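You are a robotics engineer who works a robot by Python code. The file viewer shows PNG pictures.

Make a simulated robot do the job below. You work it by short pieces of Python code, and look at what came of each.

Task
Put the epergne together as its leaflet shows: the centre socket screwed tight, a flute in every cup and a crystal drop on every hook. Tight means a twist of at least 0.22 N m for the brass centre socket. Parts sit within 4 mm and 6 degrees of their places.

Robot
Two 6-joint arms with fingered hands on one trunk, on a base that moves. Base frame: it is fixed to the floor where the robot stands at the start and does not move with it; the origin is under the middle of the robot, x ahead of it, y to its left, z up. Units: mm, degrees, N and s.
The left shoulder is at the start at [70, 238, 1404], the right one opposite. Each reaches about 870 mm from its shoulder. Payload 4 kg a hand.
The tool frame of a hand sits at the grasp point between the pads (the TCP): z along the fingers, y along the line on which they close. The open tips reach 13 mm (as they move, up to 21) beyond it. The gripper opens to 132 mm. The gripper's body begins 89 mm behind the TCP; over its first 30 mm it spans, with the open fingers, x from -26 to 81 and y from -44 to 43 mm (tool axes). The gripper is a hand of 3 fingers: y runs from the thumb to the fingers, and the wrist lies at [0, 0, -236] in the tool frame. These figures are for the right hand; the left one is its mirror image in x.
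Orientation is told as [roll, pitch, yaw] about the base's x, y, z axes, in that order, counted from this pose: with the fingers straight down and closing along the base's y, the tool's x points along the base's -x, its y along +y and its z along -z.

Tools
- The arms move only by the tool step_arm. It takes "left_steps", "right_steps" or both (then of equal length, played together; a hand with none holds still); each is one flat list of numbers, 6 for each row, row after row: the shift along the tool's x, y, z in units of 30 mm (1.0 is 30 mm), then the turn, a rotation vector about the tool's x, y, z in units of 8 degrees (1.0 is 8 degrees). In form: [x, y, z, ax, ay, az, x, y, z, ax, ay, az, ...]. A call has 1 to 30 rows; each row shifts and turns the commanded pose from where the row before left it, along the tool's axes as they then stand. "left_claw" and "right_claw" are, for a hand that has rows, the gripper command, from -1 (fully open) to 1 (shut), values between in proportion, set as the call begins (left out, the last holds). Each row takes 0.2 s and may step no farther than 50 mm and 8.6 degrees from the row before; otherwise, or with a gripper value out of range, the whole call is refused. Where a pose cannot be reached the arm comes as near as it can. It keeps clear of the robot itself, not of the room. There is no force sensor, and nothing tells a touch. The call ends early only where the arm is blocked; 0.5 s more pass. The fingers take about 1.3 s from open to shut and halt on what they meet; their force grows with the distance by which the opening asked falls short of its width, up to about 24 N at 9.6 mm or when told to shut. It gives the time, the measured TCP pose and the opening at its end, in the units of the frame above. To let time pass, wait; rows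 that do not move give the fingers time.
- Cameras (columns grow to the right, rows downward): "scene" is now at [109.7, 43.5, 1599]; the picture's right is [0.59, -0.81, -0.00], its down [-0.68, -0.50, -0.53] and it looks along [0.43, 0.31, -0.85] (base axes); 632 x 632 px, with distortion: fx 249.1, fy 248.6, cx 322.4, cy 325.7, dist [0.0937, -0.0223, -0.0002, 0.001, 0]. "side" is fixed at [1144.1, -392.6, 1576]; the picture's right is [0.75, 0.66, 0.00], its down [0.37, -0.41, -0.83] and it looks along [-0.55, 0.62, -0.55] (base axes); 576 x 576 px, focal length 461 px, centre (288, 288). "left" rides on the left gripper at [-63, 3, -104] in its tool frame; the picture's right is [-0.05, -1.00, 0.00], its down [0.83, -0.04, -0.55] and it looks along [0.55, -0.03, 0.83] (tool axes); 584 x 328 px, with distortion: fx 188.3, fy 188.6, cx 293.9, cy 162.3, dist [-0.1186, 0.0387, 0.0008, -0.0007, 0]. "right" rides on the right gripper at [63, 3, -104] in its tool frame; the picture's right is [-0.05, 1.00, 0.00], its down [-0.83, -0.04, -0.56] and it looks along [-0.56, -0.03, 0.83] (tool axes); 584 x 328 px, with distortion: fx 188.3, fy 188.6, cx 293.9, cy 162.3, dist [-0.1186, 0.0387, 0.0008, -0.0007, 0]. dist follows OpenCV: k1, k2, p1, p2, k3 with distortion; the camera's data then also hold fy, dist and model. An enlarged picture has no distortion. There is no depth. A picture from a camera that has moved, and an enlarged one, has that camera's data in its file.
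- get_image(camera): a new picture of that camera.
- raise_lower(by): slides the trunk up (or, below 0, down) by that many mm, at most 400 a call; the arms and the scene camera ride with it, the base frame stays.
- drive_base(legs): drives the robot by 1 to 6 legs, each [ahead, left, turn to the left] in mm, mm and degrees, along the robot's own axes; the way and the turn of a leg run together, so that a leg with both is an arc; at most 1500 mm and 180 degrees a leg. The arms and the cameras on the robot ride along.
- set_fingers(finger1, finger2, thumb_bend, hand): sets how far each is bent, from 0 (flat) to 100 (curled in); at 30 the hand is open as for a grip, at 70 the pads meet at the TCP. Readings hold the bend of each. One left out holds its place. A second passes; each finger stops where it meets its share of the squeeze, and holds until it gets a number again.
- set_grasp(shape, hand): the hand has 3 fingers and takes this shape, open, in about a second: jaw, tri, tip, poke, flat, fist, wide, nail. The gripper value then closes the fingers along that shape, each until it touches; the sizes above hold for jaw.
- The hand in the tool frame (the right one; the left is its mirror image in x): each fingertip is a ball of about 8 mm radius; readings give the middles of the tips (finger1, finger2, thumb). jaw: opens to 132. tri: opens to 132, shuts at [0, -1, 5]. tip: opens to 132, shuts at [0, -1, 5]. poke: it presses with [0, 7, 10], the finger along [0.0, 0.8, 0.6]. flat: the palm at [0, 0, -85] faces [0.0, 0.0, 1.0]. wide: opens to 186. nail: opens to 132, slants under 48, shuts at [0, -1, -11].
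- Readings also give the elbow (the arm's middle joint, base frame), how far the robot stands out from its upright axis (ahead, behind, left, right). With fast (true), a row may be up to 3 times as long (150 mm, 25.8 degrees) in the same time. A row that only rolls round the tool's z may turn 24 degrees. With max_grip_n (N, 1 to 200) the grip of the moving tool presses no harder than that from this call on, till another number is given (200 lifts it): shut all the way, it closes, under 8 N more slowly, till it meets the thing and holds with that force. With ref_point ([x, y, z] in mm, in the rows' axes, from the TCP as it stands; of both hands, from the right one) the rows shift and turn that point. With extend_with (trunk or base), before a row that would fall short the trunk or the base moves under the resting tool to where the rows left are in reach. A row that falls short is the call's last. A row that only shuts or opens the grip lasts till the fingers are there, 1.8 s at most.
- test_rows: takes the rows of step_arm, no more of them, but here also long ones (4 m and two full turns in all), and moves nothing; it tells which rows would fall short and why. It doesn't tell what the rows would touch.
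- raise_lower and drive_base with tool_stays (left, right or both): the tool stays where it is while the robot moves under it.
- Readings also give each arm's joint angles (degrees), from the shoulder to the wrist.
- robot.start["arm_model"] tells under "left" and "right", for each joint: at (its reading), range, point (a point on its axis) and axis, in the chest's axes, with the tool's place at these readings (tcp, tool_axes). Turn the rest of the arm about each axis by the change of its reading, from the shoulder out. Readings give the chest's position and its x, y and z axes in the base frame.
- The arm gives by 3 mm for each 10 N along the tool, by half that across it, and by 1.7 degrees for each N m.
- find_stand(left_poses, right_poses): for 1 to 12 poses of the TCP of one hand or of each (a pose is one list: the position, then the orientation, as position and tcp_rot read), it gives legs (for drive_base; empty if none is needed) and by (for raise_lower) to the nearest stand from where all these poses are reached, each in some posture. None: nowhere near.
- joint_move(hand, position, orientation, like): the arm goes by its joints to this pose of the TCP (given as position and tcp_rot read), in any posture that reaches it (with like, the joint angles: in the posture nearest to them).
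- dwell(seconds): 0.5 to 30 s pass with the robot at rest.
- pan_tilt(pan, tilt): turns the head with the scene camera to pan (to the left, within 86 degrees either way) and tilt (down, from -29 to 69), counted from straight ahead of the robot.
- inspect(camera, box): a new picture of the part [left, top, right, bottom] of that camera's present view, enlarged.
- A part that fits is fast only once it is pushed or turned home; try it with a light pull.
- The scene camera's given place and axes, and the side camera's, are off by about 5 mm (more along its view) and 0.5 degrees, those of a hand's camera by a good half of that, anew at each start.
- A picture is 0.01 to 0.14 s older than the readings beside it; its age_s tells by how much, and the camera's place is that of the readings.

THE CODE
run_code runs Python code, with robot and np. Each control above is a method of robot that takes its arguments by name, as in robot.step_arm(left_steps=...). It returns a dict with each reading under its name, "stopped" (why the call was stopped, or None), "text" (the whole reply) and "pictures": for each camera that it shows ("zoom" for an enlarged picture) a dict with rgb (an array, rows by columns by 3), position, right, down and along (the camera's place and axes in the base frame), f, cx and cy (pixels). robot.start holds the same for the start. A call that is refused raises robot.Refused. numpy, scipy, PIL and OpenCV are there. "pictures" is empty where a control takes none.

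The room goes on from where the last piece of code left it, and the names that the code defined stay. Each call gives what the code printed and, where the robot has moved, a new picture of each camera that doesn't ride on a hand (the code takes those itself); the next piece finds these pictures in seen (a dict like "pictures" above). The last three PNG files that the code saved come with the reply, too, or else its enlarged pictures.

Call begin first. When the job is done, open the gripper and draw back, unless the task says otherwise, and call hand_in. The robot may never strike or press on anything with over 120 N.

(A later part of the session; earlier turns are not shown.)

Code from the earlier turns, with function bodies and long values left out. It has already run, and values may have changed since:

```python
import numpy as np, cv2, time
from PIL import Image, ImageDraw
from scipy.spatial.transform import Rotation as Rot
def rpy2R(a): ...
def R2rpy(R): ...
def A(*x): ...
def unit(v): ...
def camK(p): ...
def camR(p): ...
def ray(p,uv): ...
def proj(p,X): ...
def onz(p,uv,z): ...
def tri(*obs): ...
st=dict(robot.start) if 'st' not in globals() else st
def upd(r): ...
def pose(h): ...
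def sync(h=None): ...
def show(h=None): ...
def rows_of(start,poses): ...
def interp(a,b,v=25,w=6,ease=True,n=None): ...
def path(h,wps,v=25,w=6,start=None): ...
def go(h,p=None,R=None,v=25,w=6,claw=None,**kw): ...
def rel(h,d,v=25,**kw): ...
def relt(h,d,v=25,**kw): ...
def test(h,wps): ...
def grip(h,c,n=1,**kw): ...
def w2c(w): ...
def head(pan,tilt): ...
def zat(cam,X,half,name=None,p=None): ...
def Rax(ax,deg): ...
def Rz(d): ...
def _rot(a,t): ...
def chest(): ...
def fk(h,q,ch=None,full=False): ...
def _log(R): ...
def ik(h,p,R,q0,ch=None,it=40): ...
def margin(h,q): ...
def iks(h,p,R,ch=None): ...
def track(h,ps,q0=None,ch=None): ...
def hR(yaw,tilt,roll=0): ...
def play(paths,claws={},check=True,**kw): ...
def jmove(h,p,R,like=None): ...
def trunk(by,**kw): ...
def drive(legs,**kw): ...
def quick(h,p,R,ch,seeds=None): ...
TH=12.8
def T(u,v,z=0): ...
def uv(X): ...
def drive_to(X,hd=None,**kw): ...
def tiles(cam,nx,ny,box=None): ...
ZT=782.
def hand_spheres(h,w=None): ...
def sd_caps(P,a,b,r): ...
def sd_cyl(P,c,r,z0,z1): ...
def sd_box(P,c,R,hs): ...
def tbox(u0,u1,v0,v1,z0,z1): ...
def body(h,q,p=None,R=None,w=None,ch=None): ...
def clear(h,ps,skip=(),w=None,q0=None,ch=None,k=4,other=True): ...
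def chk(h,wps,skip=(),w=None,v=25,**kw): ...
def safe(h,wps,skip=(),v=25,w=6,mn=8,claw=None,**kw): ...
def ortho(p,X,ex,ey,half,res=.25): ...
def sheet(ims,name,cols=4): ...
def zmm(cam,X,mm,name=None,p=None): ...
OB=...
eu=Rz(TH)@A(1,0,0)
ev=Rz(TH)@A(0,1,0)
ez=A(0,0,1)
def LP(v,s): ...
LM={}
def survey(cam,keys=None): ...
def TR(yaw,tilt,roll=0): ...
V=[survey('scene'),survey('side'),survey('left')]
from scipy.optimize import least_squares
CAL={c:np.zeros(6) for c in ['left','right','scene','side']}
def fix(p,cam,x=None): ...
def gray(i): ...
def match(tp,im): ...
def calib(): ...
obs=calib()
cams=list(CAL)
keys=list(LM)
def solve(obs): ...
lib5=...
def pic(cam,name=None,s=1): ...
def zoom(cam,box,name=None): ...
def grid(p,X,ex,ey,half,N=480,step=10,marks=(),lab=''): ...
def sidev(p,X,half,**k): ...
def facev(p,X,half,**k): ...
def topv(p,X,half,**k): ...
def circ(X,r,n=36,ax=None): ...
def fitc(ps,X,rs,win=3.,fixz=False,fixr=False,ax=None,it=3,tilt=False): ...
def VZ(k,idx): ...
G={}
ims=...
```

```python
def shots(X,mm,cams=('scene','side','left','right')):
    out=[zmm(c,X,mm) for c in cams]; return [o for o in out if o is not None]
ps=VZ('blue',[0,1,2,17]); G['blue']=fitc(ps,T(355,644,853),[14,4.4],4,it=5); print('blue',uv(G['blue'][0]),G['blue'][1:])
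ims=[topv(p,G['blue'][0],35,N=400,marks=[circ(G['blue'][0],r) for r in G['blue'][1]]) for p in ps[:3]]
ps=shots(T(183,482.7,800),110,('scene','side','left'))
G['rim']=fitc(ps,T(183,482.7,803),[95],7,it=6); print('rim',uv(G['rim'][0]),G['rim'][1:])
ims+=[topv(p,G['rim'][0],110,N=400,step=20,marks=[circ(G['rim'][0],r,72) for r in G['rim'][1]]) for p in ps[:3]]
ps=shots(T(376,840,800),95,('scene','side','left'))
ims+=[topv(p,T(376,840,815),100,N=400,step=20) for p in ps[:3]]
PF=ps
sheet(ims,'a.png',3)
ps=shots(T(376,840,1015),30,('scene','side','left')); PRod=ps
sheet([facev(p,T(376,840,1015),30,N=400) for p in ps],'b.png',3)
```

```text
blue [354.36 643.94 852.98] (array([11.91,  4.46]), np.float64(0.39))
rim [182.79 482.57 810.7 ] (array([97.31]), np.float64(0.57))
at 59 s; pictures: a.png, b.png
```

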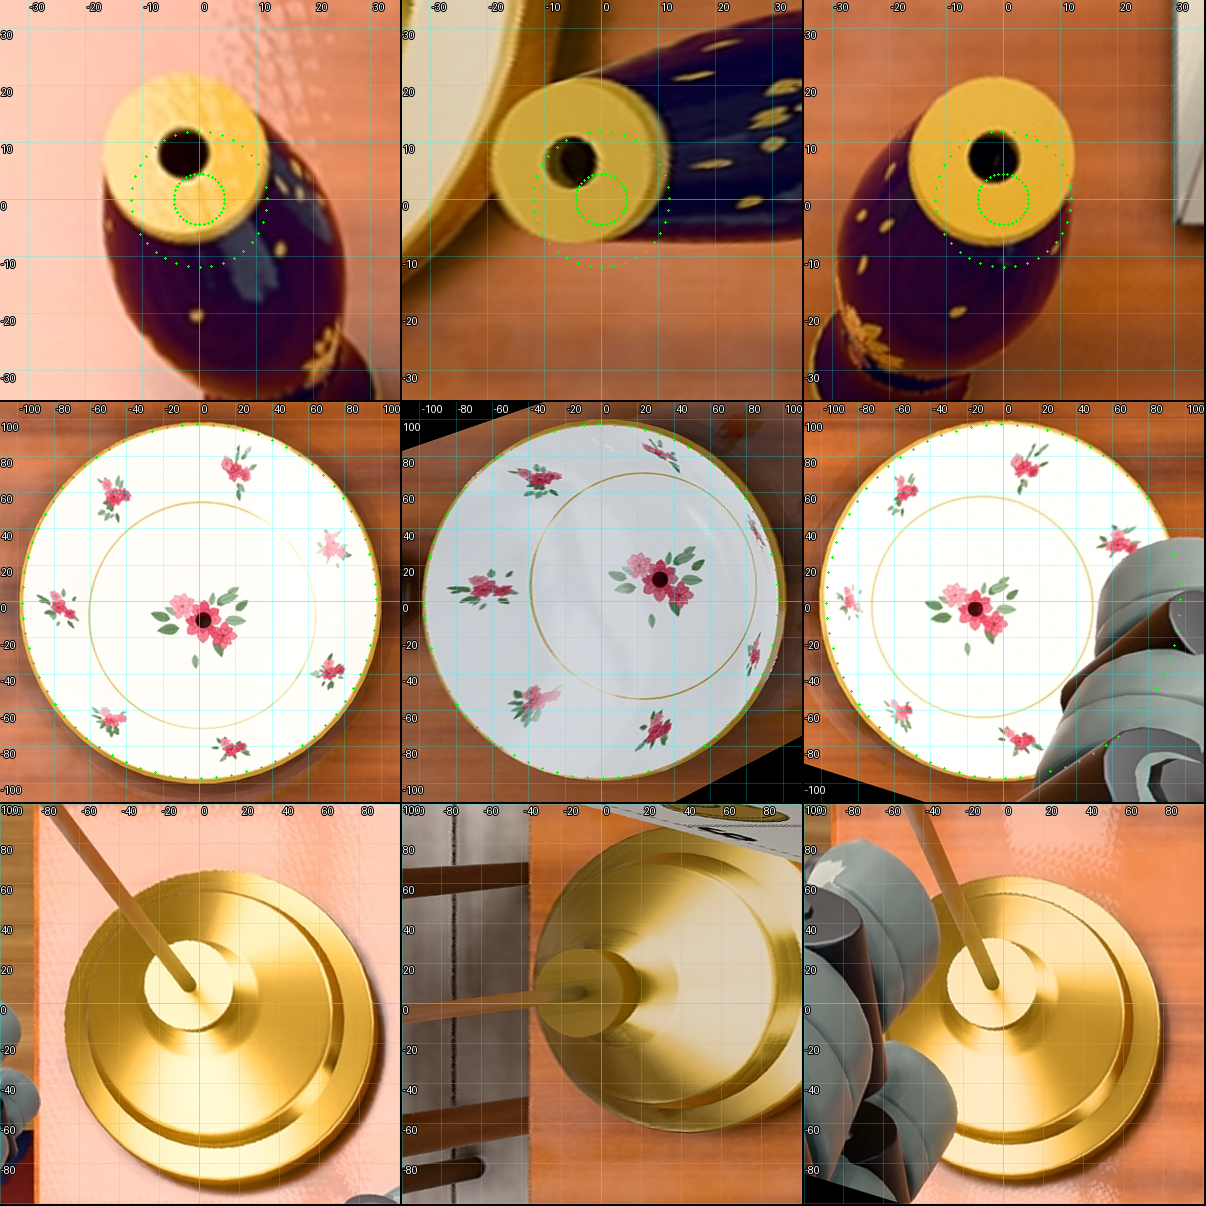

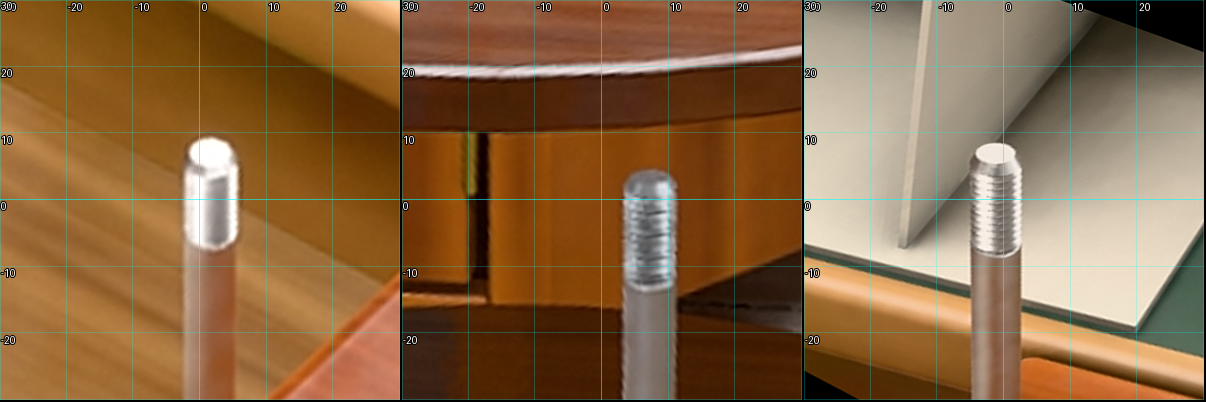

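```python
ps=VZ('blue',[0,1,2,17]); G['blue']=fitc(ps,T(361.5,645.5,856),[14,4.4],2,it=4); print('blue',uv(G['blue'][0]),G['blue'][1:])
G['foot']=fitc(PF,T(384,843,819),[24],3,it=4); print('foot',uv(G['foot'][0]),G['foot'][1:])
def fpt(p,X,a,b):
    d=unit(np.array(X)-p['position']); ex=unit(np.cross(d,ez)); return (p,proj(p,X+ex*a-np.cross(d,ex)*b))
def tpt(p,X,a,b): return (p,proj(p,X-ev*a+eu*b))
X=T(376,840,1015); rt=tri(fpt(PRod[0],X,1.7,6.9),fpt(PRod[1],X,7.3,2.9),fpt(PRod[2],X,-1.2,6.9)); print('rod top',uv(rt[0]),rt[1])
ims=[]
for c in [w2c(50),1]:
    grip('left',c,n=8); p,R=pose('left'); print(st['left_width'],st['left_bend'],st['left_fingertips'])
    X=p-R[:,2]*45
    for cam in ['scene','left']:
        z=zmm(cam,X,80) if cam=='scene' else pic('left')
        ims.append(grid(z,X+R[:,0]*(-12),-R[:,1],-R[:,2],70,N=560))
sheet(ims,'a.png',2)
```

```text
blue [361.28 646.31 854.75] (array([14.09,  4.34]), np.float64(0.64))
foot [382.6  843.37 819.48] (array([22.07]), np.float64(0.63))
rod top [ 383.13  843.81 1017.34] [0.53 0.47 0.88]
50.0 [55.0, 55.0, 55.0] [[-11.6, 33.2, 4.5], [12.4, 33.4, 5.0], [0.4, -34.0, 3.8]]
0.0 [73.0, 73.0, 72.0] [[-12.4, 2.1, 4.1], [12.4, 1.5, 4.3], [0.2, -1.4, 2.1]]
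at 66 s; pictures: scene, side, a.png
```

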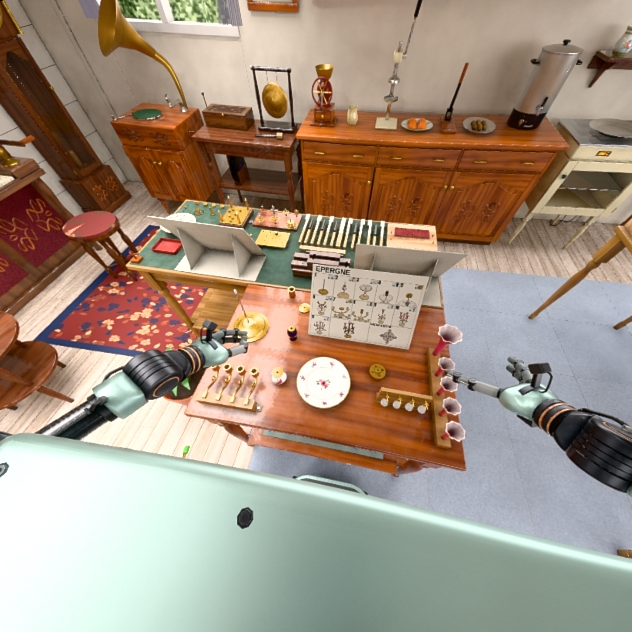

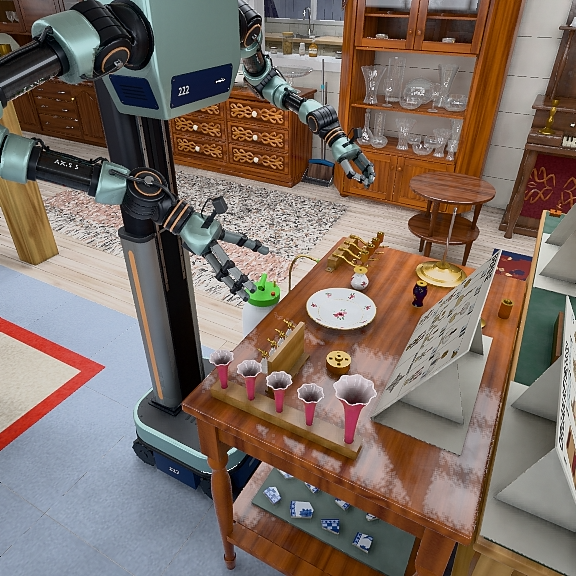

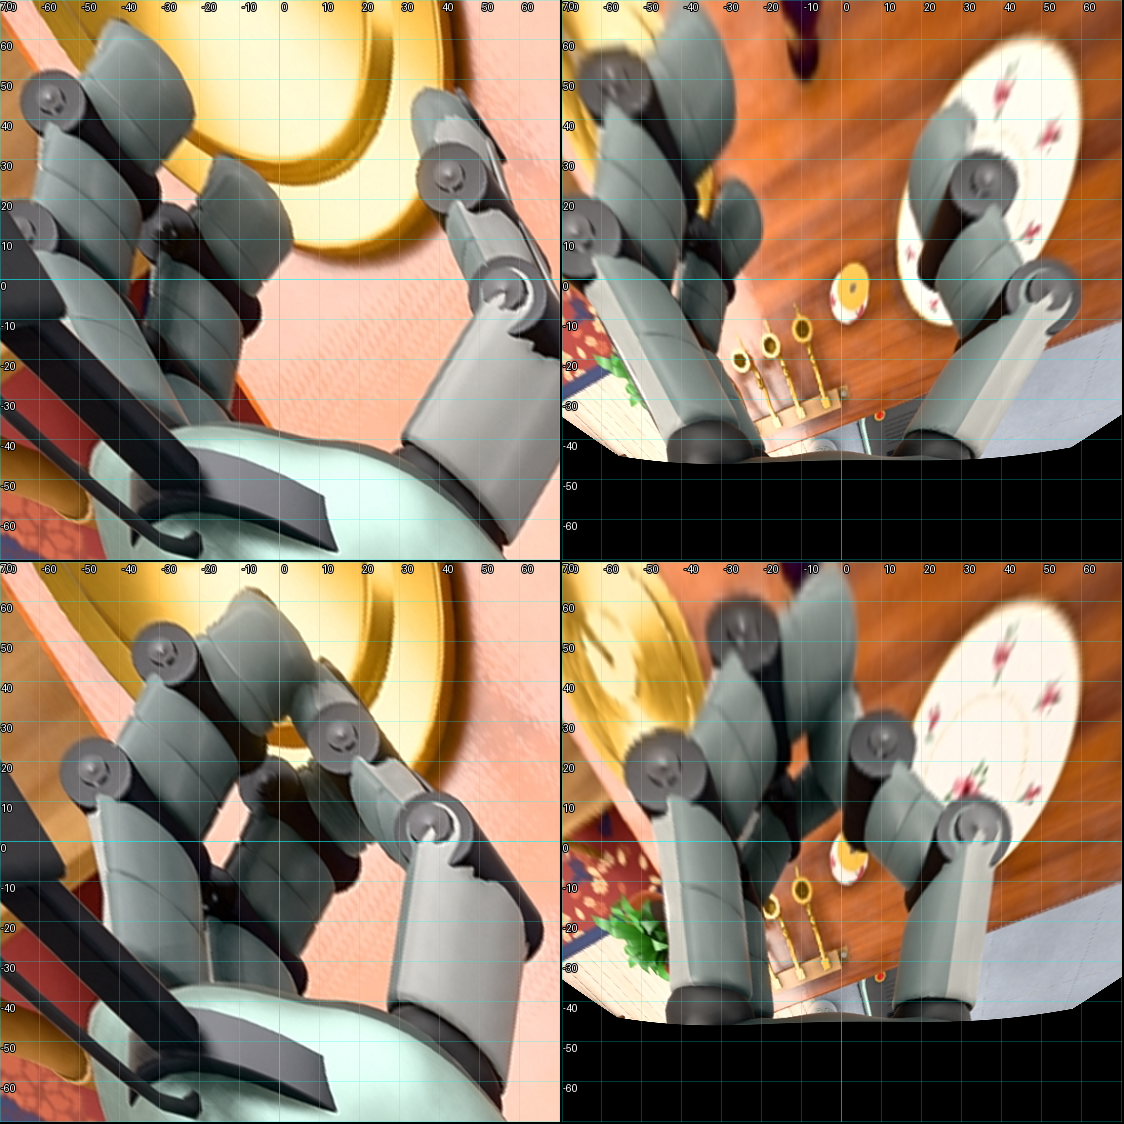

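```python
def fing(h,f=None,t=None,f2=None):
    a=dict(hand=h)
    if f is not None: a['finger1']=float(f); a['finger2']=float(f if f2 is None else f2)
    if t is not None: a['thumb_bend']=float(t)
    return upd(robot.set_fingers(**a))
def shape(h,s): return upd(robot.set_grasp(shape=s,hand=h))
for f,t in [(0,100),(15,90),(30,80),(45,70),(60,60),(70,45),(80,30),(90,15),(100,0)]:
    fing('left',f,t); print(f,t,st['left_bend'],st['left_fingertips'],st['left_width'])
for s_ in ['tri','tip','nail','wide','jaw']:
    shape('left',s_); print(s_,st['left_fingertips'])
    for w in [50,20]:
        grip('left',w2c(w),n=7); print('  ',w,st['left_width'],st['left_bend'],st['left_fingertips'])
shape('left','jaw');
```

```text
0 100 [41.0, 41.0, 100.0] [[-12.4, 54.7, 9.5], [11.8, 55.7, 9.9], [-0.1, 26.0, -32.8]] 37.5
15 90 [14.0, 14.0, 89.0] [[-11.9, 89.7, -3.2], [12.1, 90.3, -3.6], [-0.6, 19.7, -20.0]] 58.2
30 80 [30.0, 30.0, 80.0] [[-11.7, 74.0, 4.8], [12.3, 73.9, 4.9], [-0.2, 8.0, -5.5]] 53.4
45 70 [41.0, 41.0, 70.0] [[-11.9, 56.1, 6.9], [11.4, 54.7, 6.4], [-0.6, -9.5, 3.9]] 51.6
60 60 [59.0, 60.0, 60.0] [[-12.5, 24.9, 6.9], [12.3, 25.1, 6.1], [-0.1, -26.1, 4.9]] 37.3
70 45 [70.0, 70.0, 46.0] [[-11.6, 7.9, 4.2], [11.5, 8.2, 6.1], [0.7, -50.1, 4.1]] 44.9
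80 30 [80.0, 80.0, 36.0] [[-12.1, -8.1, -8.2], [11.8, -7.2, -7.8], [0.0, -63.4, 7.0]] 43.5
90 15 [90.0, 90.0, 21.0] [[-12.0, -19.0, -25.6], [11.7, -17.7, -24.2], [0.1, -89.2, -3.8]] 59.9
100 0 [99.0, 99.0, 0.0] [[-12.2, -22.8, -42.2], [12.1, -21.8, -42.8], [0.5, -95.8, -9.0]] 67.0
tri [[-11.9, 62.6, 7.9], [11.6, 62.9, 8.2], [0.7, -76.3, 3.9]]
   50 49.5 [55.0, 55.0, 55.0] [[-11.7, 33.2, 5.1], [11.6, 33.5, 5.2], [0.3, -34.1, 4.0]]
   20 19.9 [64.0, 64.0, 64.0] [[-11.5, 18.1, 4.6], [12.0, 18.8, 4.8], [0.1, -18.6, 4.1]]
tip [[-11.7, 71.3, 6.0], [11.8, 71.9, 6.8], [0.0, -73.6, 5.1]]
   50 50.5 [55.0, 55.0, 55.0] [[-12.4, 31.8, 4.9], [11.6, 33.2, 5.0], [-0.2, -33.6, 4.2]]
   20 20.6 [64.0, 64.0, 64.0] [[-12.0, 18.1, 5.3], [12.3, 17.2, 5.9], [-0.3, -19.5, 3.2]]
nail [[-12.8, 72.1, 5.5], [12.4, 71.9, 5.8], [0.6, -73.4, 5.0]]
   50 50.1 [58.0, 58.0, 42.0] [[-11.5, 33.3, -10.4], [12.2, 32.6, -10.4], [0.3, -34.2, -10.0]]
   20 20.8 [70.0, 70.0, 53.0] [[-11.4, 17.9, -10.6], [11.9, 17.6, -11.4], [0.3, -20.5, -12.6]]
wide [[-12.2, 101.4, -11.8], [12.7, 101.1, -12.0], [-0.7, -100.2, -15.2]]
   50 70.6 [49.0, 49.0, 48.0] [[-12.2, 43.4, 5.2], [12.3, 43.3, 4.8], [0.0, -43.9, 4.3]]
   20 29.0 [62.0, 62.0, 61.0] [[-12.0, 21.5, 5.2], [12.1, 22.3, 4.8], [0.0, -22.7, 4.3]]
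jaw [[-11.9, 71.4, 7.1], [11.9, 72.8, 6.0], [0.4, -73.6, 3.5]]
   50 49.5 [55.0, 55.0, 55.0] [[-11.6, 33.1, 5.1], [11.8, 32.2, 5.8], [0.0, -34.3, 4.2]]
   20 19.6 [64.0, 64.0, 64.0] [[-12.5, 18.5, 3.8], [11.3, 18.0, 5.5], [-0.4, -18.4, 4.0]]
at 111 s; pictures: scene, side
```

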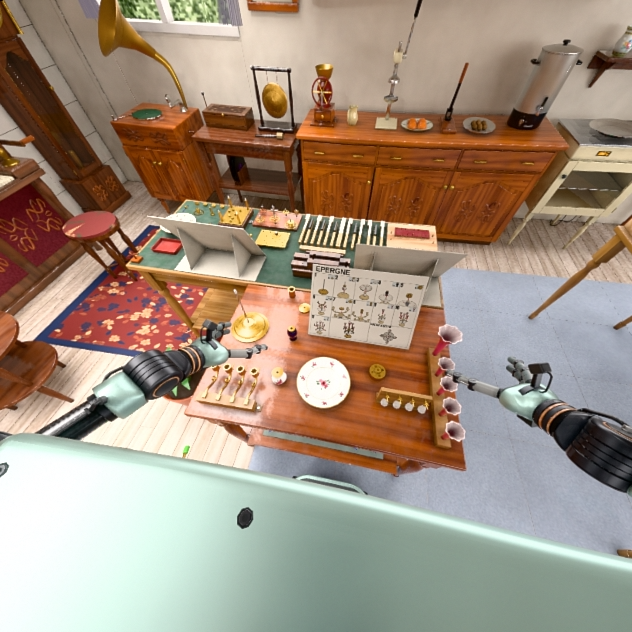

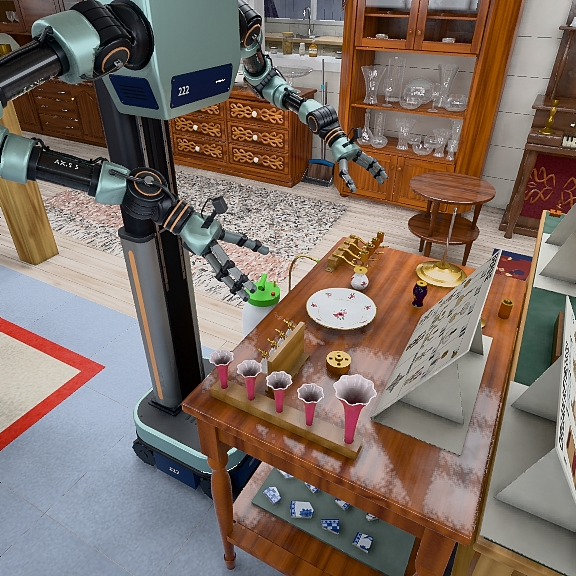

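```python
OB['white']=('cyl',G['white'][0],28,ZT,842); OB['blue']=('cyl',G['blue'][0],21,ZT,856); OB['plate']=('cyl',G['rim'][0],100,ZT,812)
OB['hub']=('cyl',G['hub'][0],30,ZT,816); OB['rod']=('cyl',rt[0],5,ZT,1020); OB['foot']=('cyl',rt[0],85,ZT,805)
D=pic('side'); p=T(200,620,1050)
xa=unit(D['position']-p); za=unit(np.cross(xa,np.cross(A(0.3,0,-1),xa))); 
za=unit(A(.5,0,-1)-xa*(xa@A(.5,0,-1)))
for sg in (1,-1):
    R=np.array([sg*xa,np.cross(za,sg*xa),za]).T; print(R2rpy(R)); chk('left',[(p,R)])
```

```text
[-23.05  23.95 120.17]
left q [ -4.   9.   0. 114.  22. -80. 172.] err 122.3 margin 0.0 jump 4.9 [('armrack', (147, 'f', 18)), ('white', (169, 'f', 21)), ('plate', (200, 'f', 23)), ('blue', (221, 'th', 23))]
[ 23.05 -23.95 -59.83]
left q [ -3.   9.   0. 114.  22. -80.  27.] err 0.1 margin 17.7 jump 12.5 [('armrack', (164, 'th', 9)), ('white', (177, 'th', 9)), ('plate', (204, 'th', 9)), ('rod', (211, 'f', 5))]
at 111 s; pictures: none, as the robot has not moved
```

```python
safe('left',[(p,R)],mn=40); ims=[]
for w in [80,50,25,6]:
    grip('left',w2c(w),n=7); p_,R_=pose('left'); X=p_-R_[:,2]*45; print(st['left_width'],st['left_bend'],st['left_fingertips'])
    ims.append(grid(zmm('side',X,80),X-R_[:,0]*10,R_[:,1],R_[:,2],75,N=560))
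sheet(ims,'a.png',2)
```

```text
79.8 [46.0, 46.0, 46.0] [[-12.5, 46.1, 5.7], [12.7, 47.8, 6.3], [0.4, -49.3, 3.7]]
49.7 [55.0, 55.0, 55.0] [[-12.0, 33.0, 5.9], [11.8, 33.0, 4.4], [-0.4, -34.9, 4.1]]
24.4 [63.0, 63.0, 62.0] [[-11.8, 19.5, 5.1], [12.0, 20.2, 5.5], [0.2, -21.1, 3.9]]
5.7 [68.0, 68.0, 68.0] [[-12.0, 10.5, 5.5], [12.6, 10.8, 5.2], [0.9, -12.1, 3.8]]
at 123 s; pictures: scene, side, a.png
```

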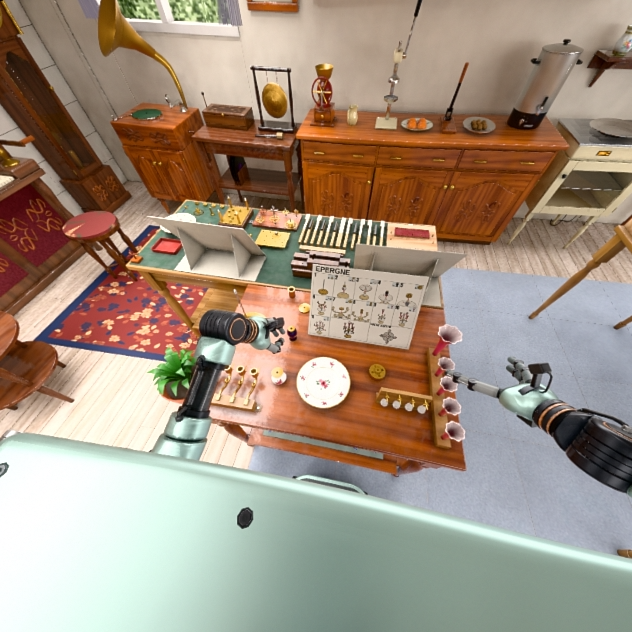

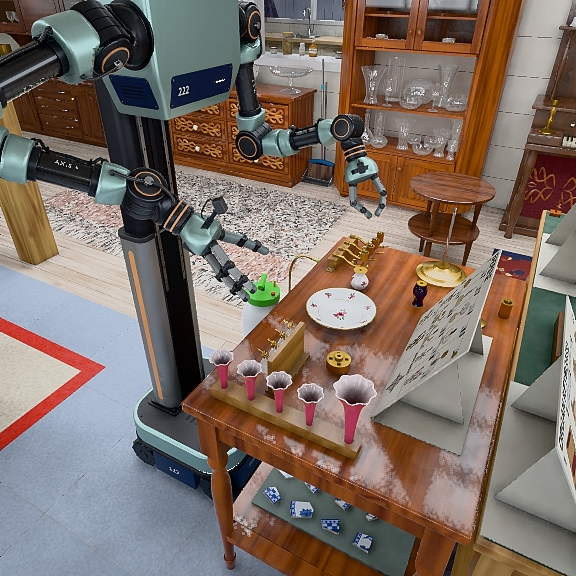

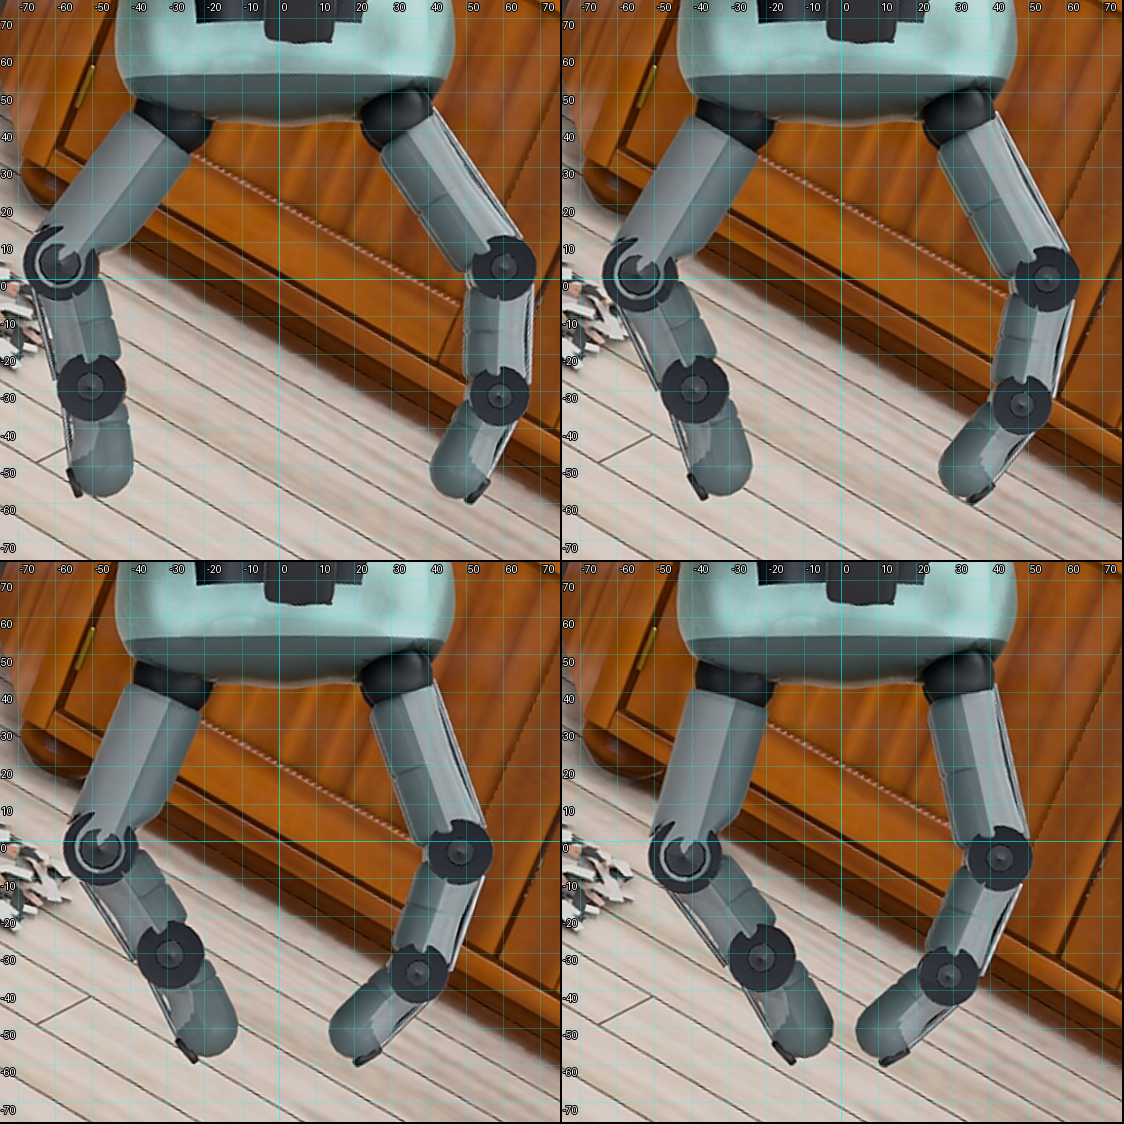

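```python
FW=A(0,6,25,50,80,132)
FJ={'f':[[(40,-40),(42.5,-40.5),(48.5,-42),(55,-45),(60,-48),(66,-56)],[(26,-9),(29,-9),(37,-9.5),(48.5,-11.5),(59,-13.5),(76,-21)],[(8,5),(11.5,5),(20.5,5),(33,5),(48,5),(74,5)]],
    'th':[[(-40,-40),(-42,-41),(-48,-43.5),(-54,-46),(-59,-49),(-66,-57)],[(-19,-13),(-21.5,-13.5),(-29,-14.5),(-39,-16),(-50.5,-16),(-71,-20)],[(-9,4),(-11.5,4),(-21,4),(-34,4),(-49,4),(-75,4)]]}
def hand_spheres(h,w=None):
    w=st[h+'_width'] if w is None else w
    wf,wt=w if isinstance(w,tuple) else (w,w)
    s=1 if h=='right' else -1; out=[]
    for x,nm,ww,r in [(12,'f',wf,8.3),(-12,'f',wf,8.3),(0,'th',wt,9.3)]:
        J=[A(31 if nm=='f' else -29,-90)]+[A([np.interp(ww,FW,A(j)[:,k]) for k in (0,1)]) for j in FJ[nm]]
        for i,n in enumerate((4,4,3)):
            for t in np.arange(n)/n:
                y,z=J[i]+(J[i+1]-J[i])*t; out.append((x,y,z,r+(2 if i==0 or t==0 and i==1 else .5),nm))
        out.append((x,*J[3],8,nm+'tip'))
    for y in (-20,0,20):
        for z in (-112,-135): out.append((0,y,z,28,'palm'))
    for z,r in [(-165,38),(-200,42),(-236,55)]: out.append((0,0,z,r,'wrist'))
    out.append((s*67,3,-110,21,'cam')); out.append((s*42,3,-117,14,'cam'))
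    return np.array([o[:4] for o in out],float),[o[4] for o in out]
ims=[]
for p in VZ('hub',[1,5,2]):
    X=G['hub'][0].copy(); X[2]=781; ims.append(facev(p,X+ez*12,40,N=400,marks=[circ(X,30),circ(G['hub'][0],30)]))
for k in ['white','blue']:
    X=G[k][0].copy(); X[2]=815
    for c in ['side','right','left']:
        z=zmm(c,X,55); ims.append(sidev(z,X,45,N=400) if z else np.zeros((400,400,3),np.uint8))
sheet(ims,'a.png',3)
```

```text
at 123 s; pictures: a.png
```

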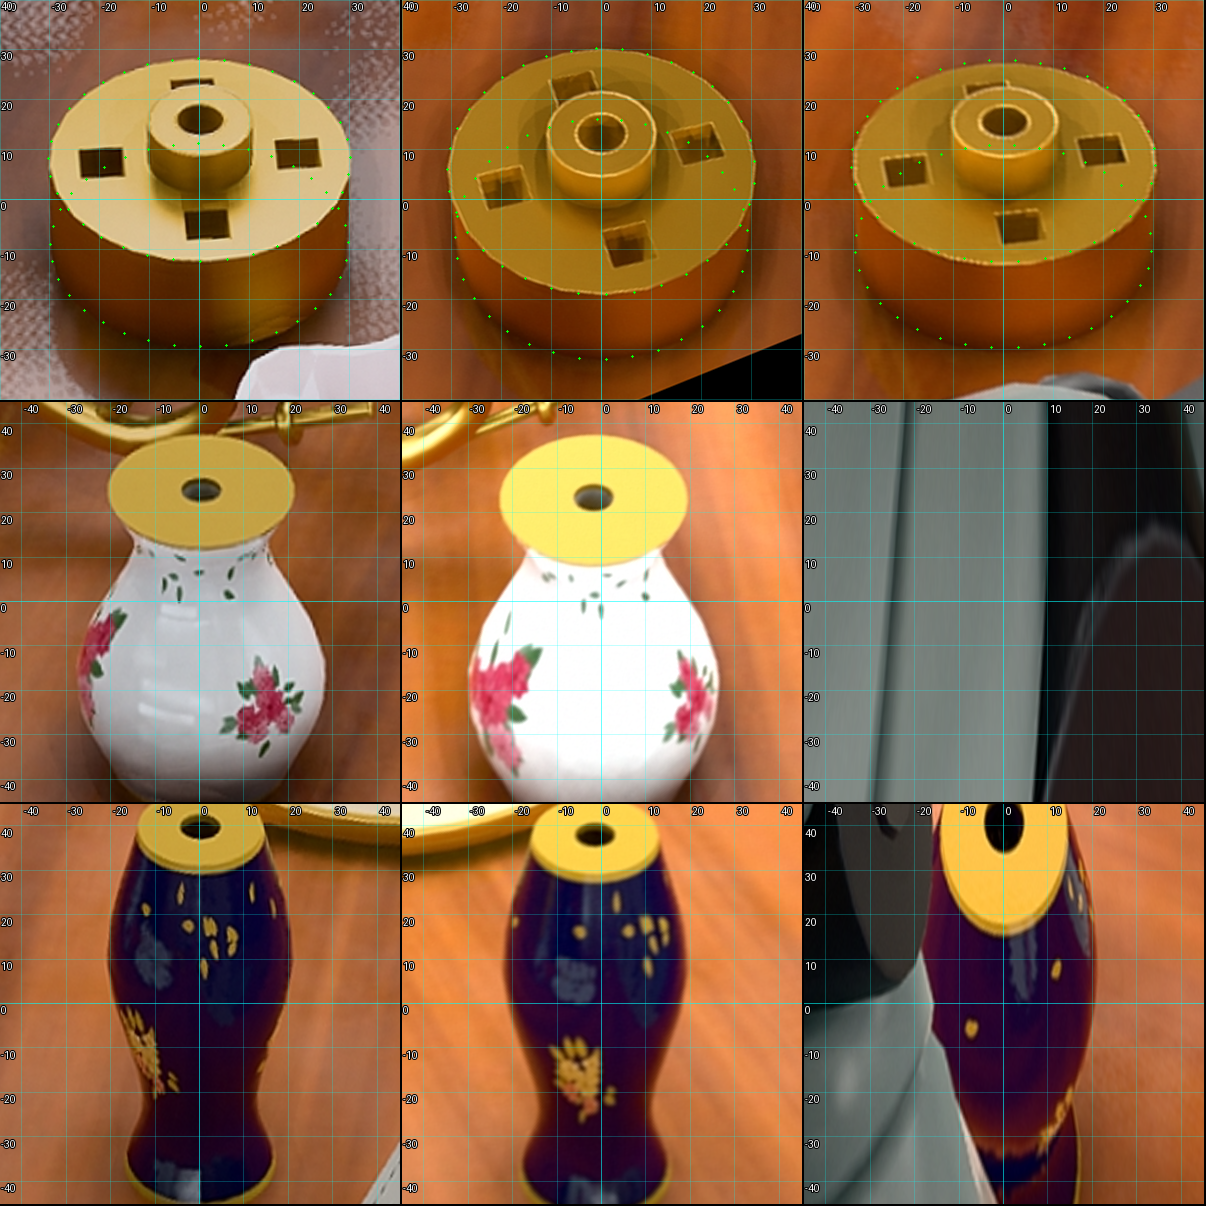

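```python
ZT=780.5; OB['table']=tbox(0,625,0,932,700,ZT)
def chest_at(u,v,hd,z=None): return (T(u,v,z or st['chest position'][2]),Rz(TH+hd))
def plate_pose(h,C,az,t=28,r=92,dz=-19.5,camf=True):
    """C = rim centre; fingertip centre at radius r and dz under the rim"""
    e=Rz(TH+az)@A(1,0,0); t=np.radians(t)
    z=-e*np.sin(t)-ez*np.cos(t); y=e*np.cos(t)-ez*np.sin(t); R=np.array([np.cross(y,z),y,z]).T
    return np.array(C)+e*r+ez*dz-R@A(0,20,5),R
C0=G['rim'][0].copy(); C0[2]=811
for zc in (1484,1420):
  ch=chest_at(-280,410,8,zc)
  for nm,C in [('now',C0),('front',T(75,462,811)),('top',T(270,480,1055)),('seat',T(270,480,909))]:
    for h,az in (('left',96),('right',276)):
        p,R=plate_pose(h,C,az); qs=iks(h,p,R,ch)
        print(zc,nm,h,[q.round().tolist() for q in qs[:2]])
        if qs: print('     ',clear(h,[(p,R)],skip=('plate',),w=(25,80),q0=qs[0],ch=ch,other=False,k=3))
```

```text
1484 now left [[23.0, -4.0, 0.0, 36.0, -152.0, 62.0, -104.0], [23.0, -4.0, 0.0, 36.0, 28.0, -62.0, 76.0]]
      [('white', (-10, 'f', 0)), ('table', (3, 'ftip', 0)), ('armrack', (15, 'palm', 0))]
1484 now right [[19.0, -6.0, 0.0, 41.0, -154.0, 61.0, -99.0], [19.0, -6.0, 0.0, 41.0, 26.0, -61.0, 81.0]]
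      [('table', (3, 'ftip', 0)), ('droprack', (32, 'palm', 0)), ('hub', (37, 'f', 0))]
1484 front left [[-2.0, -6.0, 0.0, 69.0, -156.0, 70.0, -101.0], [-2.0, -6.0, 0.0, 69.0, 24.0, -70.0, 79.0]]
      [('table', (3, 'ftip', 0)), ('armrack', (32, 'palm', 0)), ('white', (51, 'cam', 0))]
1484 front right [[-4.0, -7.0, 0.0, 71.0, -157.0, 68.0, -98.0], [-4.0, -7.0, 0.0, 71.0, 23.0, -68.0, 82.0]]
      [('table', (3, 'ftip', 0)), ('droprack', (29, 'palm', 0)), ('hub', (101, 'cam', 0))]
1484 top left [[29.0, -7.0, 0.0, 73.0, 22.0, -101.0, 96.0], [29.0, -7.0, 0.0, 73.0, -158.0, 101.0, -84.0]]
      [('armrack', (182, 'f', 0)), ('blue', (193, 'f', 0)), ('white', (200, 'f', 0))]
1484 top right [[26.0, -6.0, 0.0, 78.0, -157.0, 101.0, -80.0], [26.0, -6.0, 0.0, 78.0, 23.0, -101.0, 99.0]]
      [('droprack', (188, 'f', 0)), ('leaflet', (191, 'cam', 0)), ('leafback2', (202, 'f', 0))]
1484 seat left [[34.0, -5.0, 0.0, 38.0, -155.0, 73.0, -96.0], [34.0, -5.0, 0.0, 38.0, 25.0, -73.0, 84.0]]
      [('armrack', (63, 'f', 0)), ('white', (76, 'f', 0)), ('blue', (83, 'f', 0))]
1484 seat right [[29.0, -4.0, 0.0, 46.0, -155.0, 75.0, -92.0], [29.0, -4.0, 0.0, 46.0, 25.0, -75.0, 88.0]]
      [('hub', (83, 'f', 0)), ('droprack', (90, 'f', 0)), ('table', (101, 'ftip', 0))]
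1420 now left [[14.0, -5.0, 0.0, 62.0, -156.0, 78.0, -96.0], [14.0, -5.0, 0.0, 62.0, 24.0, -78.0, 84.0]]
      [('white', (-10, 'f', 0)), ('table', (3, 'ftip', 0)), ('armrack', (15, 'palm', 0))]
1420 now right [[12.0, -7.0, 0.0, 65.0, -158.0, 76.0, -92.0], [12.0, -7.0, 0.0, 65.0, 22.0, -76.0, 88.0]]
      [('table', (3, 'ftip', 0)), ('droprack', (32, 'palm', 0)), ('hub', (37, 'f', 0))]
1420 front left [[-7.0, -7.0, 0.0, 86.0, -159.0, 81.0, -96.0], [-7.0, -7.0, 0.0, 86.0, 21.0, -81.0, 84.0]]
      [('table', (3, 'ftip', 0)), ('armrack', (32, 'palm', 0)), ('white', (51, 'cam', 0))]
1420 front right [[-9.0, -8.0, 0.0, 88.0, -160.0, 79.0, -93.0], [-9.0, -8.0, 0.0, 88.0, 20.0, -79.0, 87.0]]
      [('table', (3, 'ftip', 0)), ('droprack', (29, 'palm', 0)), ('hub', (101, 'cam', 0))]
1420 top left [[31.0, -8.0, 0.0, 81.0, 23.0, -110.0, 100.0], [31.0, -8.0, 0.0, 81.0, -157.0, 110.0, -80.0]]
      [('armrack', (182, 'f', 0)), ('blue', (193, 'f', 0)), ('white', (200, 'f', 0))]
1420 top right [[29.0, -7.0, 0.0, 85.0, -157.0, 110.0, -76.0], [29.0, -7.0, 0.0, 85.0, 23.0, -110.0, 104.0]]
      [('droprack', (188, 'f', 0)), ('leaflet', (191, 'cam', 0)), ('leafback2', (202, 'f', 0))]
1420 seat left [[29.0, -6.0, 0.0, 58.0, -157.0, 87.0, -90.0], [29.0, -6.0, 0.0, 58.0, 23.0, -87.0, 90.0]]
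      [('armrack', (63, 'f', 0)), ('white', (76, 'f', 0)), ('blue', (83, 'f', 0))]
1420 seat right [[26.0, -5.0, 0.0, 63.0, -157.0, 87.0, -87.0], [26.0, -5.0, 0.0, 64.0, 23.0, -87.0, 93.0]]
      [('hub', (83, 'f', 0)), ('droprack', (90, 'f', 0)), ('table', (101, 'ftip', 0))]
at 123 s; pictures: none, as the robot has not moved
```

```python
safe('left',[(T(120,620,1030),TR(0,50,0))],mn=40,claw=-1)
ps=shots(T(130,790,830),125,('scene','side','left')); PA=ps
sheet([topv(p,T(130,790,850),110,N=640,step=20) for p in ps],'a.png',3)
```

```text
at 126 s; pictures: scene, side, a.png
```

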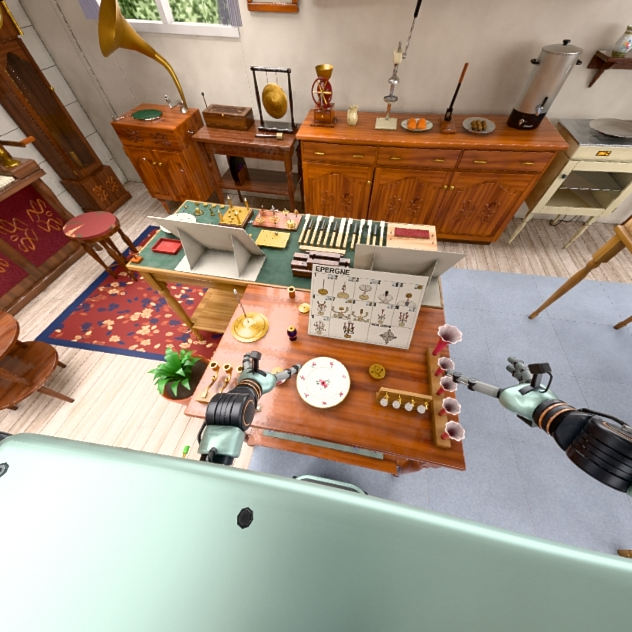

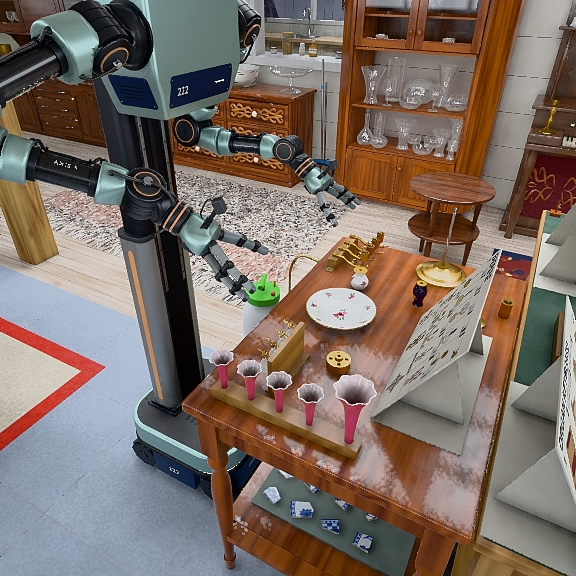

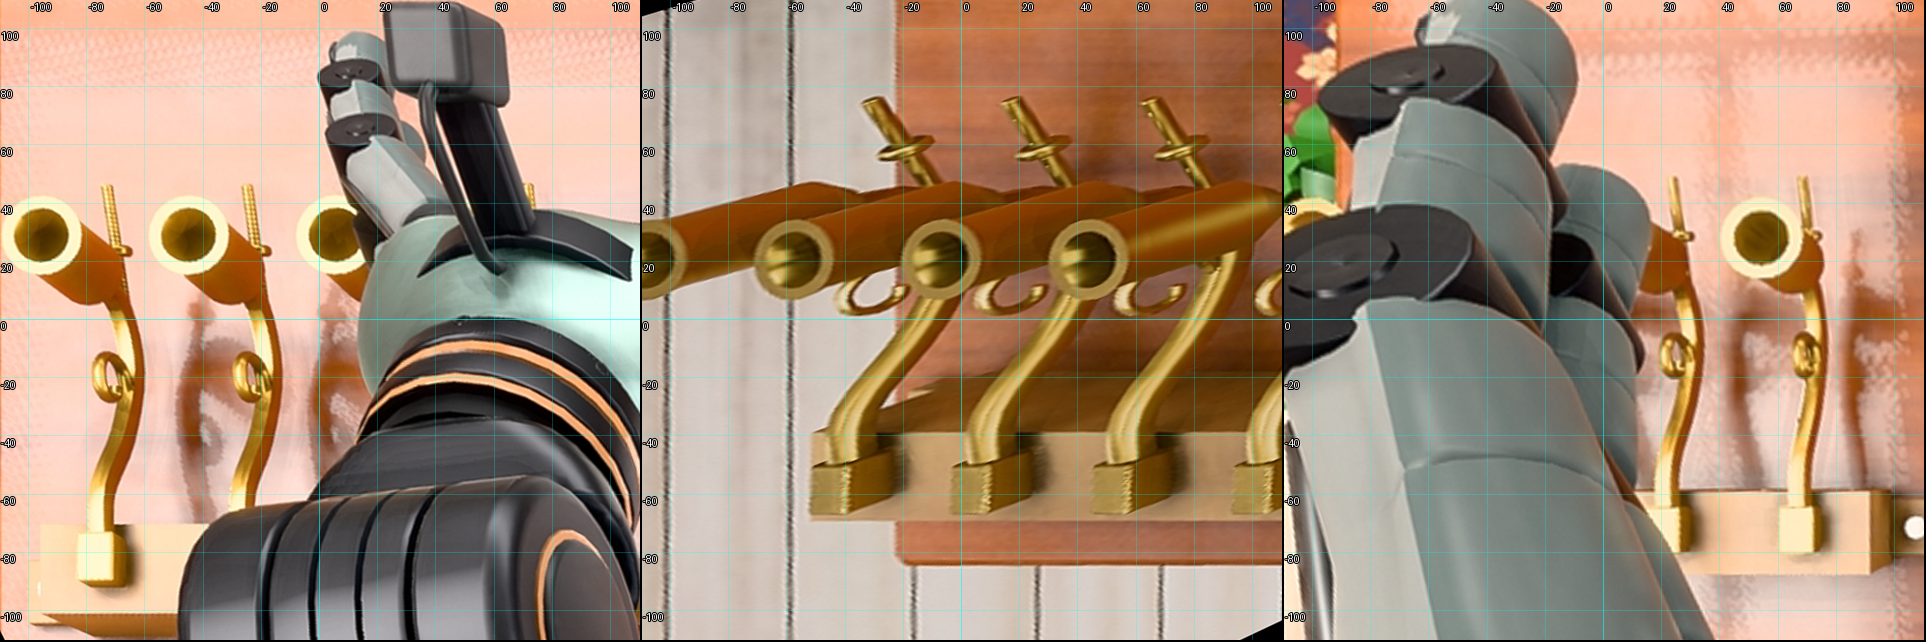

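```python
X=T(130,790,850)
for n,a,b in [('cup4',(-95.5,29),(-106.5,20.5)),('cup3',(-45,29),(-57,20.5)),('tip4',(-73,46),(-32,75.5)),('root4',(-76,-82),(-45.5,-58))]:
    P_,e=tri(tpt(PA[0],X,*a),tpt(PA[1],X,*b)); print(n,uv(P_),e)
for n,a,b in [('cup1',(54,28),(42,20.5)),('root1',(66,-72),(100,-58))]:
    P_,e=tri(tpt(PA[2],X,*a),tpt(PA[1],X,*b)); print(n,uv(P_),e)
c1=fitc(PA[1:],tri(tpt(PA[2],X,54,28),tpt(PA[1],X,42,20.5))[0],[13.5,9.5],1.5,it=3); print(uv(c1[0]),c1[1:])
v1=uv(c1[0])[1]
z=zmm('side',T(130,v1,830),95)
Image.fromarray(grid(z,T(130,v1,830),eu,-ez,95,N=950)).save('a.png')
```

```text
cup4 [155.32 880.54 858.4 ] [0.31 0.31]
cup3 [155.41 830.56 858.75] [0.06 0.06]
tip4 [189.85 880.57 817.72] [0.39 0.39]
root4 [ 55.28 879.97 825.29] [0.87 0.87]
cup1 [155.49 732.54 858.88] [0.07 0.07]
root1 [ 55.6  732.47 824.46] [0.6 0.6]
[155.83 732.74 857.85] (array([13.58,  8.97]), np.float64(0.65))
at 126 s; pictures: a.png
```

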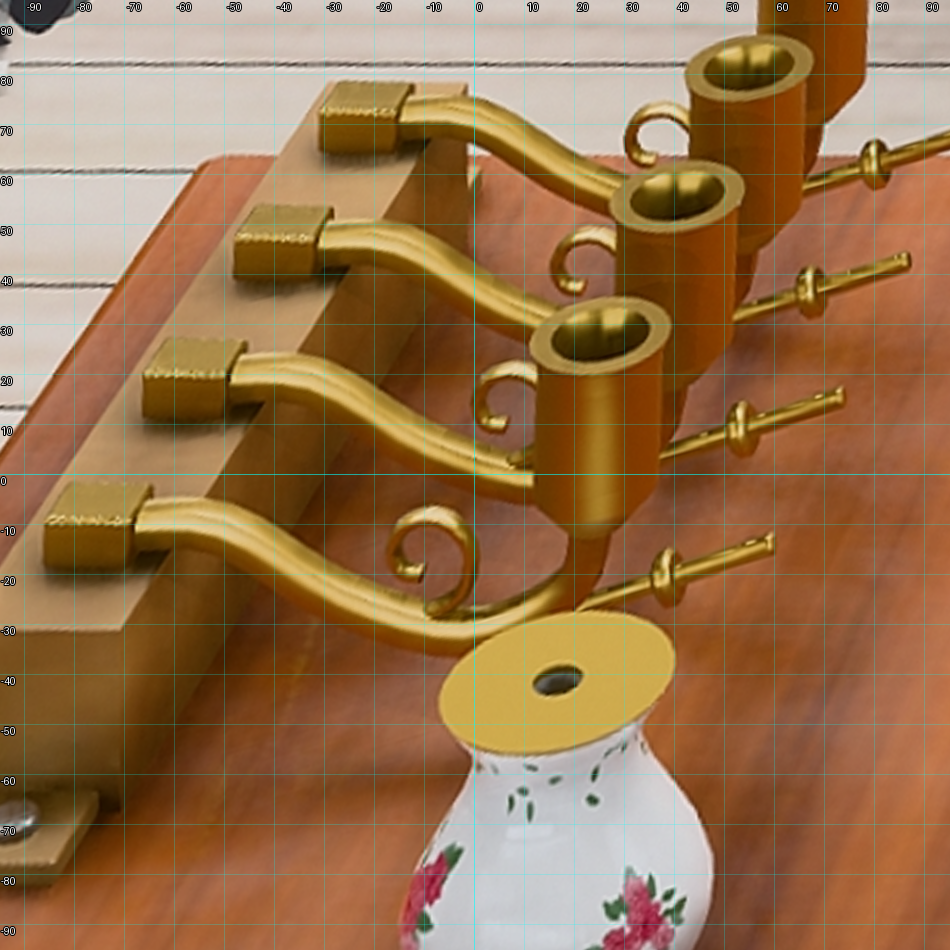

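```python
OB.pop('armrack',None); OB['armrack']=tbox(38,72,700,910,ZT,815); OB['armtab']=tbox(40,70,675,700,ZT,790)
AV=[732.7,781.7,830.8,880.3]
for i,v_ in enumerate(AV):
    OB[f'arm{i}cup']=('cyl',T(155.6,v_),13.6,818,858.5); OB[f'arm{i}root']=tbox(44,64,v_-6.5,v_+6.5,814,825)
    OB[f'arm{i}a']=('caps',T(70,v_,821),T(125,v_,799),5); OB[f'arm{i}b']=('caps',T(125,v_,799),T(153,v_,808),5)
    OB[f'arm{i}s']=('caps',T(121,v_,815),T(121,v_,814),10); OB[f'arm{i}h']=('caps',T(150,v_,803),T(190,v_,817),4)
OB.pop('plate'); 
for k,(r_,z_) in enumerate([(100,812),(80,802)]): pass
OB['plate']=('cyl',G['rim'][0],100,800,812)
W0=G['white'][0].copy()
def side_grasp(X,yaw,tilt,h='left',dz=3):
    R=TR(yaw,tilt,0 if h=='left' else 180); return np.array(X)-R[:,2]*dz,R
for tilt in (55,62):
  for yaw in (-20,0,10,20,30,40):
    p,R=side_grasp(A(W0[0],W0[1],801.5),yaw,tilt); qs=iks('left',p,R)
    print(tilt,yaw,qs[0].round() if qs else None,clear('left',[(p,R)],skip=('white',),w=68,q0=qs[0] if qs else None,other=False,k=4))
```

```text
55 -20 [ -5.   8.   0.  53. 108. -22. -24.] [('arm0cup', (-11, 'f', 0)), ('arm0b', (1, 'f', 0)), ('table', (2, 'ftip', 0)), ('arm0s', (4, 'f', 0))]
55 0 [ -8.   1.   0.  58. -11.   5. 102.] [('table', (2, 'ftip', 0)), ('arm0cup', (2, 'f', 0)), ('arm0s', (4, 'f', 0)), ('arm0b', (12, 'f', 0))]
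55 10 [-7. -2.  0. 57. 61. 10. 33.] [('table', (2, 'ftip', 0)), ('arm0cup', (6, 'f', 0)), ('plate', (10, 'th', 0)), ('arm0s', (13, 'f', 0))]
55 20 [-5. -6.  0. 55. 74. 20. 23.] [('table', (2, 'ftip', 0)), ('plate', (6, 'th', 0)), ('arm0cup', (10, 'f', 0)), ('arm0b', (20, 'f', 0))]
55 30 None [('table', (2, 'ftip', 0)), ('plate', (4, 'th', 0)), ('arm0cup', (17, 'f', 0)), ('arm0s', (23, 'f', 0))]
55 40 None [('table', (2, 'ftip', 0)), ('plate', (5, 'th', 0)), ('arm0cup', (22, 'f', 0)), ('arm0s', (26, 'f', 0))]
62 -20 [ -2.   8.   0.  43. 133. -31. -49.] [('arm0cup', (-10, 'f', 0)), ('arm0b', (-3, 'f', 0)), ('arm0s', (-2, 'f', 0)), ('table', (1, 'ftip', 0))]
62 0 [-5.  1.  0. 49. -3. 19. 94.] [('table', (1, 'ftip', 0)), ('arm0cup', (3, 'f', 0)), ('arm0s', (3, 'f', 0)), ('arm0a', (11, 'f', 0))]
62 10 [-5. -3.  0. 48. 27. 21. 67.] [('table', (1, 'ftip', 0)), ('arm0cup', (6, 'f', 0)), ('plate', (8, 'th', 0)), ('arm0s', (13, 'f', 0))]
62 20 [-3. -6.  0. 45. 46. 28. 51.] [('table', (1, 'ftip', 0)), ('plate', (3, 'th', 0)), ('arm0cup', (11, 'f', 0)), ('arm0b', (21, 'f', 0))]
62 30 None [('table', (1, 'ftip', 0)), ('plate', (1, 'th', 0)), ('arm0cup', (18, 'f', 0)), ('arm0s', (23, 'f', 0))]
62 40 None [('plate', (0, 'th', 0)), ('table', (1, 'ftip', 0)), ('arm0cup', (23, 'f', 0)), ('arm0s', (27, 'f', 0))]
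at 126 s; pictures: none, as the robot has not moved
```

```python
safe('right',[(T(230,400,1140),TR(65,85,180))],mn=40)
safe('left',[(T(140,640,1110),TR(14,53,0))],mn=40)
trunk(-130); show()
pW,RW=side_grasp(A(W0[0],W0[1],801.5),14,53)
ROD=rt[0].copy()
off=pW-A(W0[0],W0[1],ZT)   # TCP minus vase bottom centre
up=pW-RW[:,2]*40+ez*50
chk('left',[(up,RW),(pW-RW[:,2]*40+ez*5,RW),(pW,RW)],skip=('white',),w=68)
for yaw in (0,14,25):
    Q=Rz(yaw-14)
    chk('left',[(up,RW),(pW+ez*260,RW),(ROD+ez*15+Q@off,Q@RW),(A(ROD[0],ROD[1],819.5)+Q@off,Q@RW)],skip=('white','foot'),w=56)
```

```text
Traceback (most recent call last):
  File "code31", line 3, in <module>
    safe('left',[(T(140,640,1110),TR(14,53,0))],mn=40)
    ~~~~^^^^^^^^^^^^^^^^^^^^^^^^^^^^^^^^^^^^^^^^^^^^^^
RuntimeError: left path not reachable by my model (array([-28.2 ,  -8.5 ,   0.  , 134.55, -17.92, -50.46,  86.27]), np.float64(64.7), np.float64(0.0), np.float64(4.2))
at 130 s; pictures: scene, side
```

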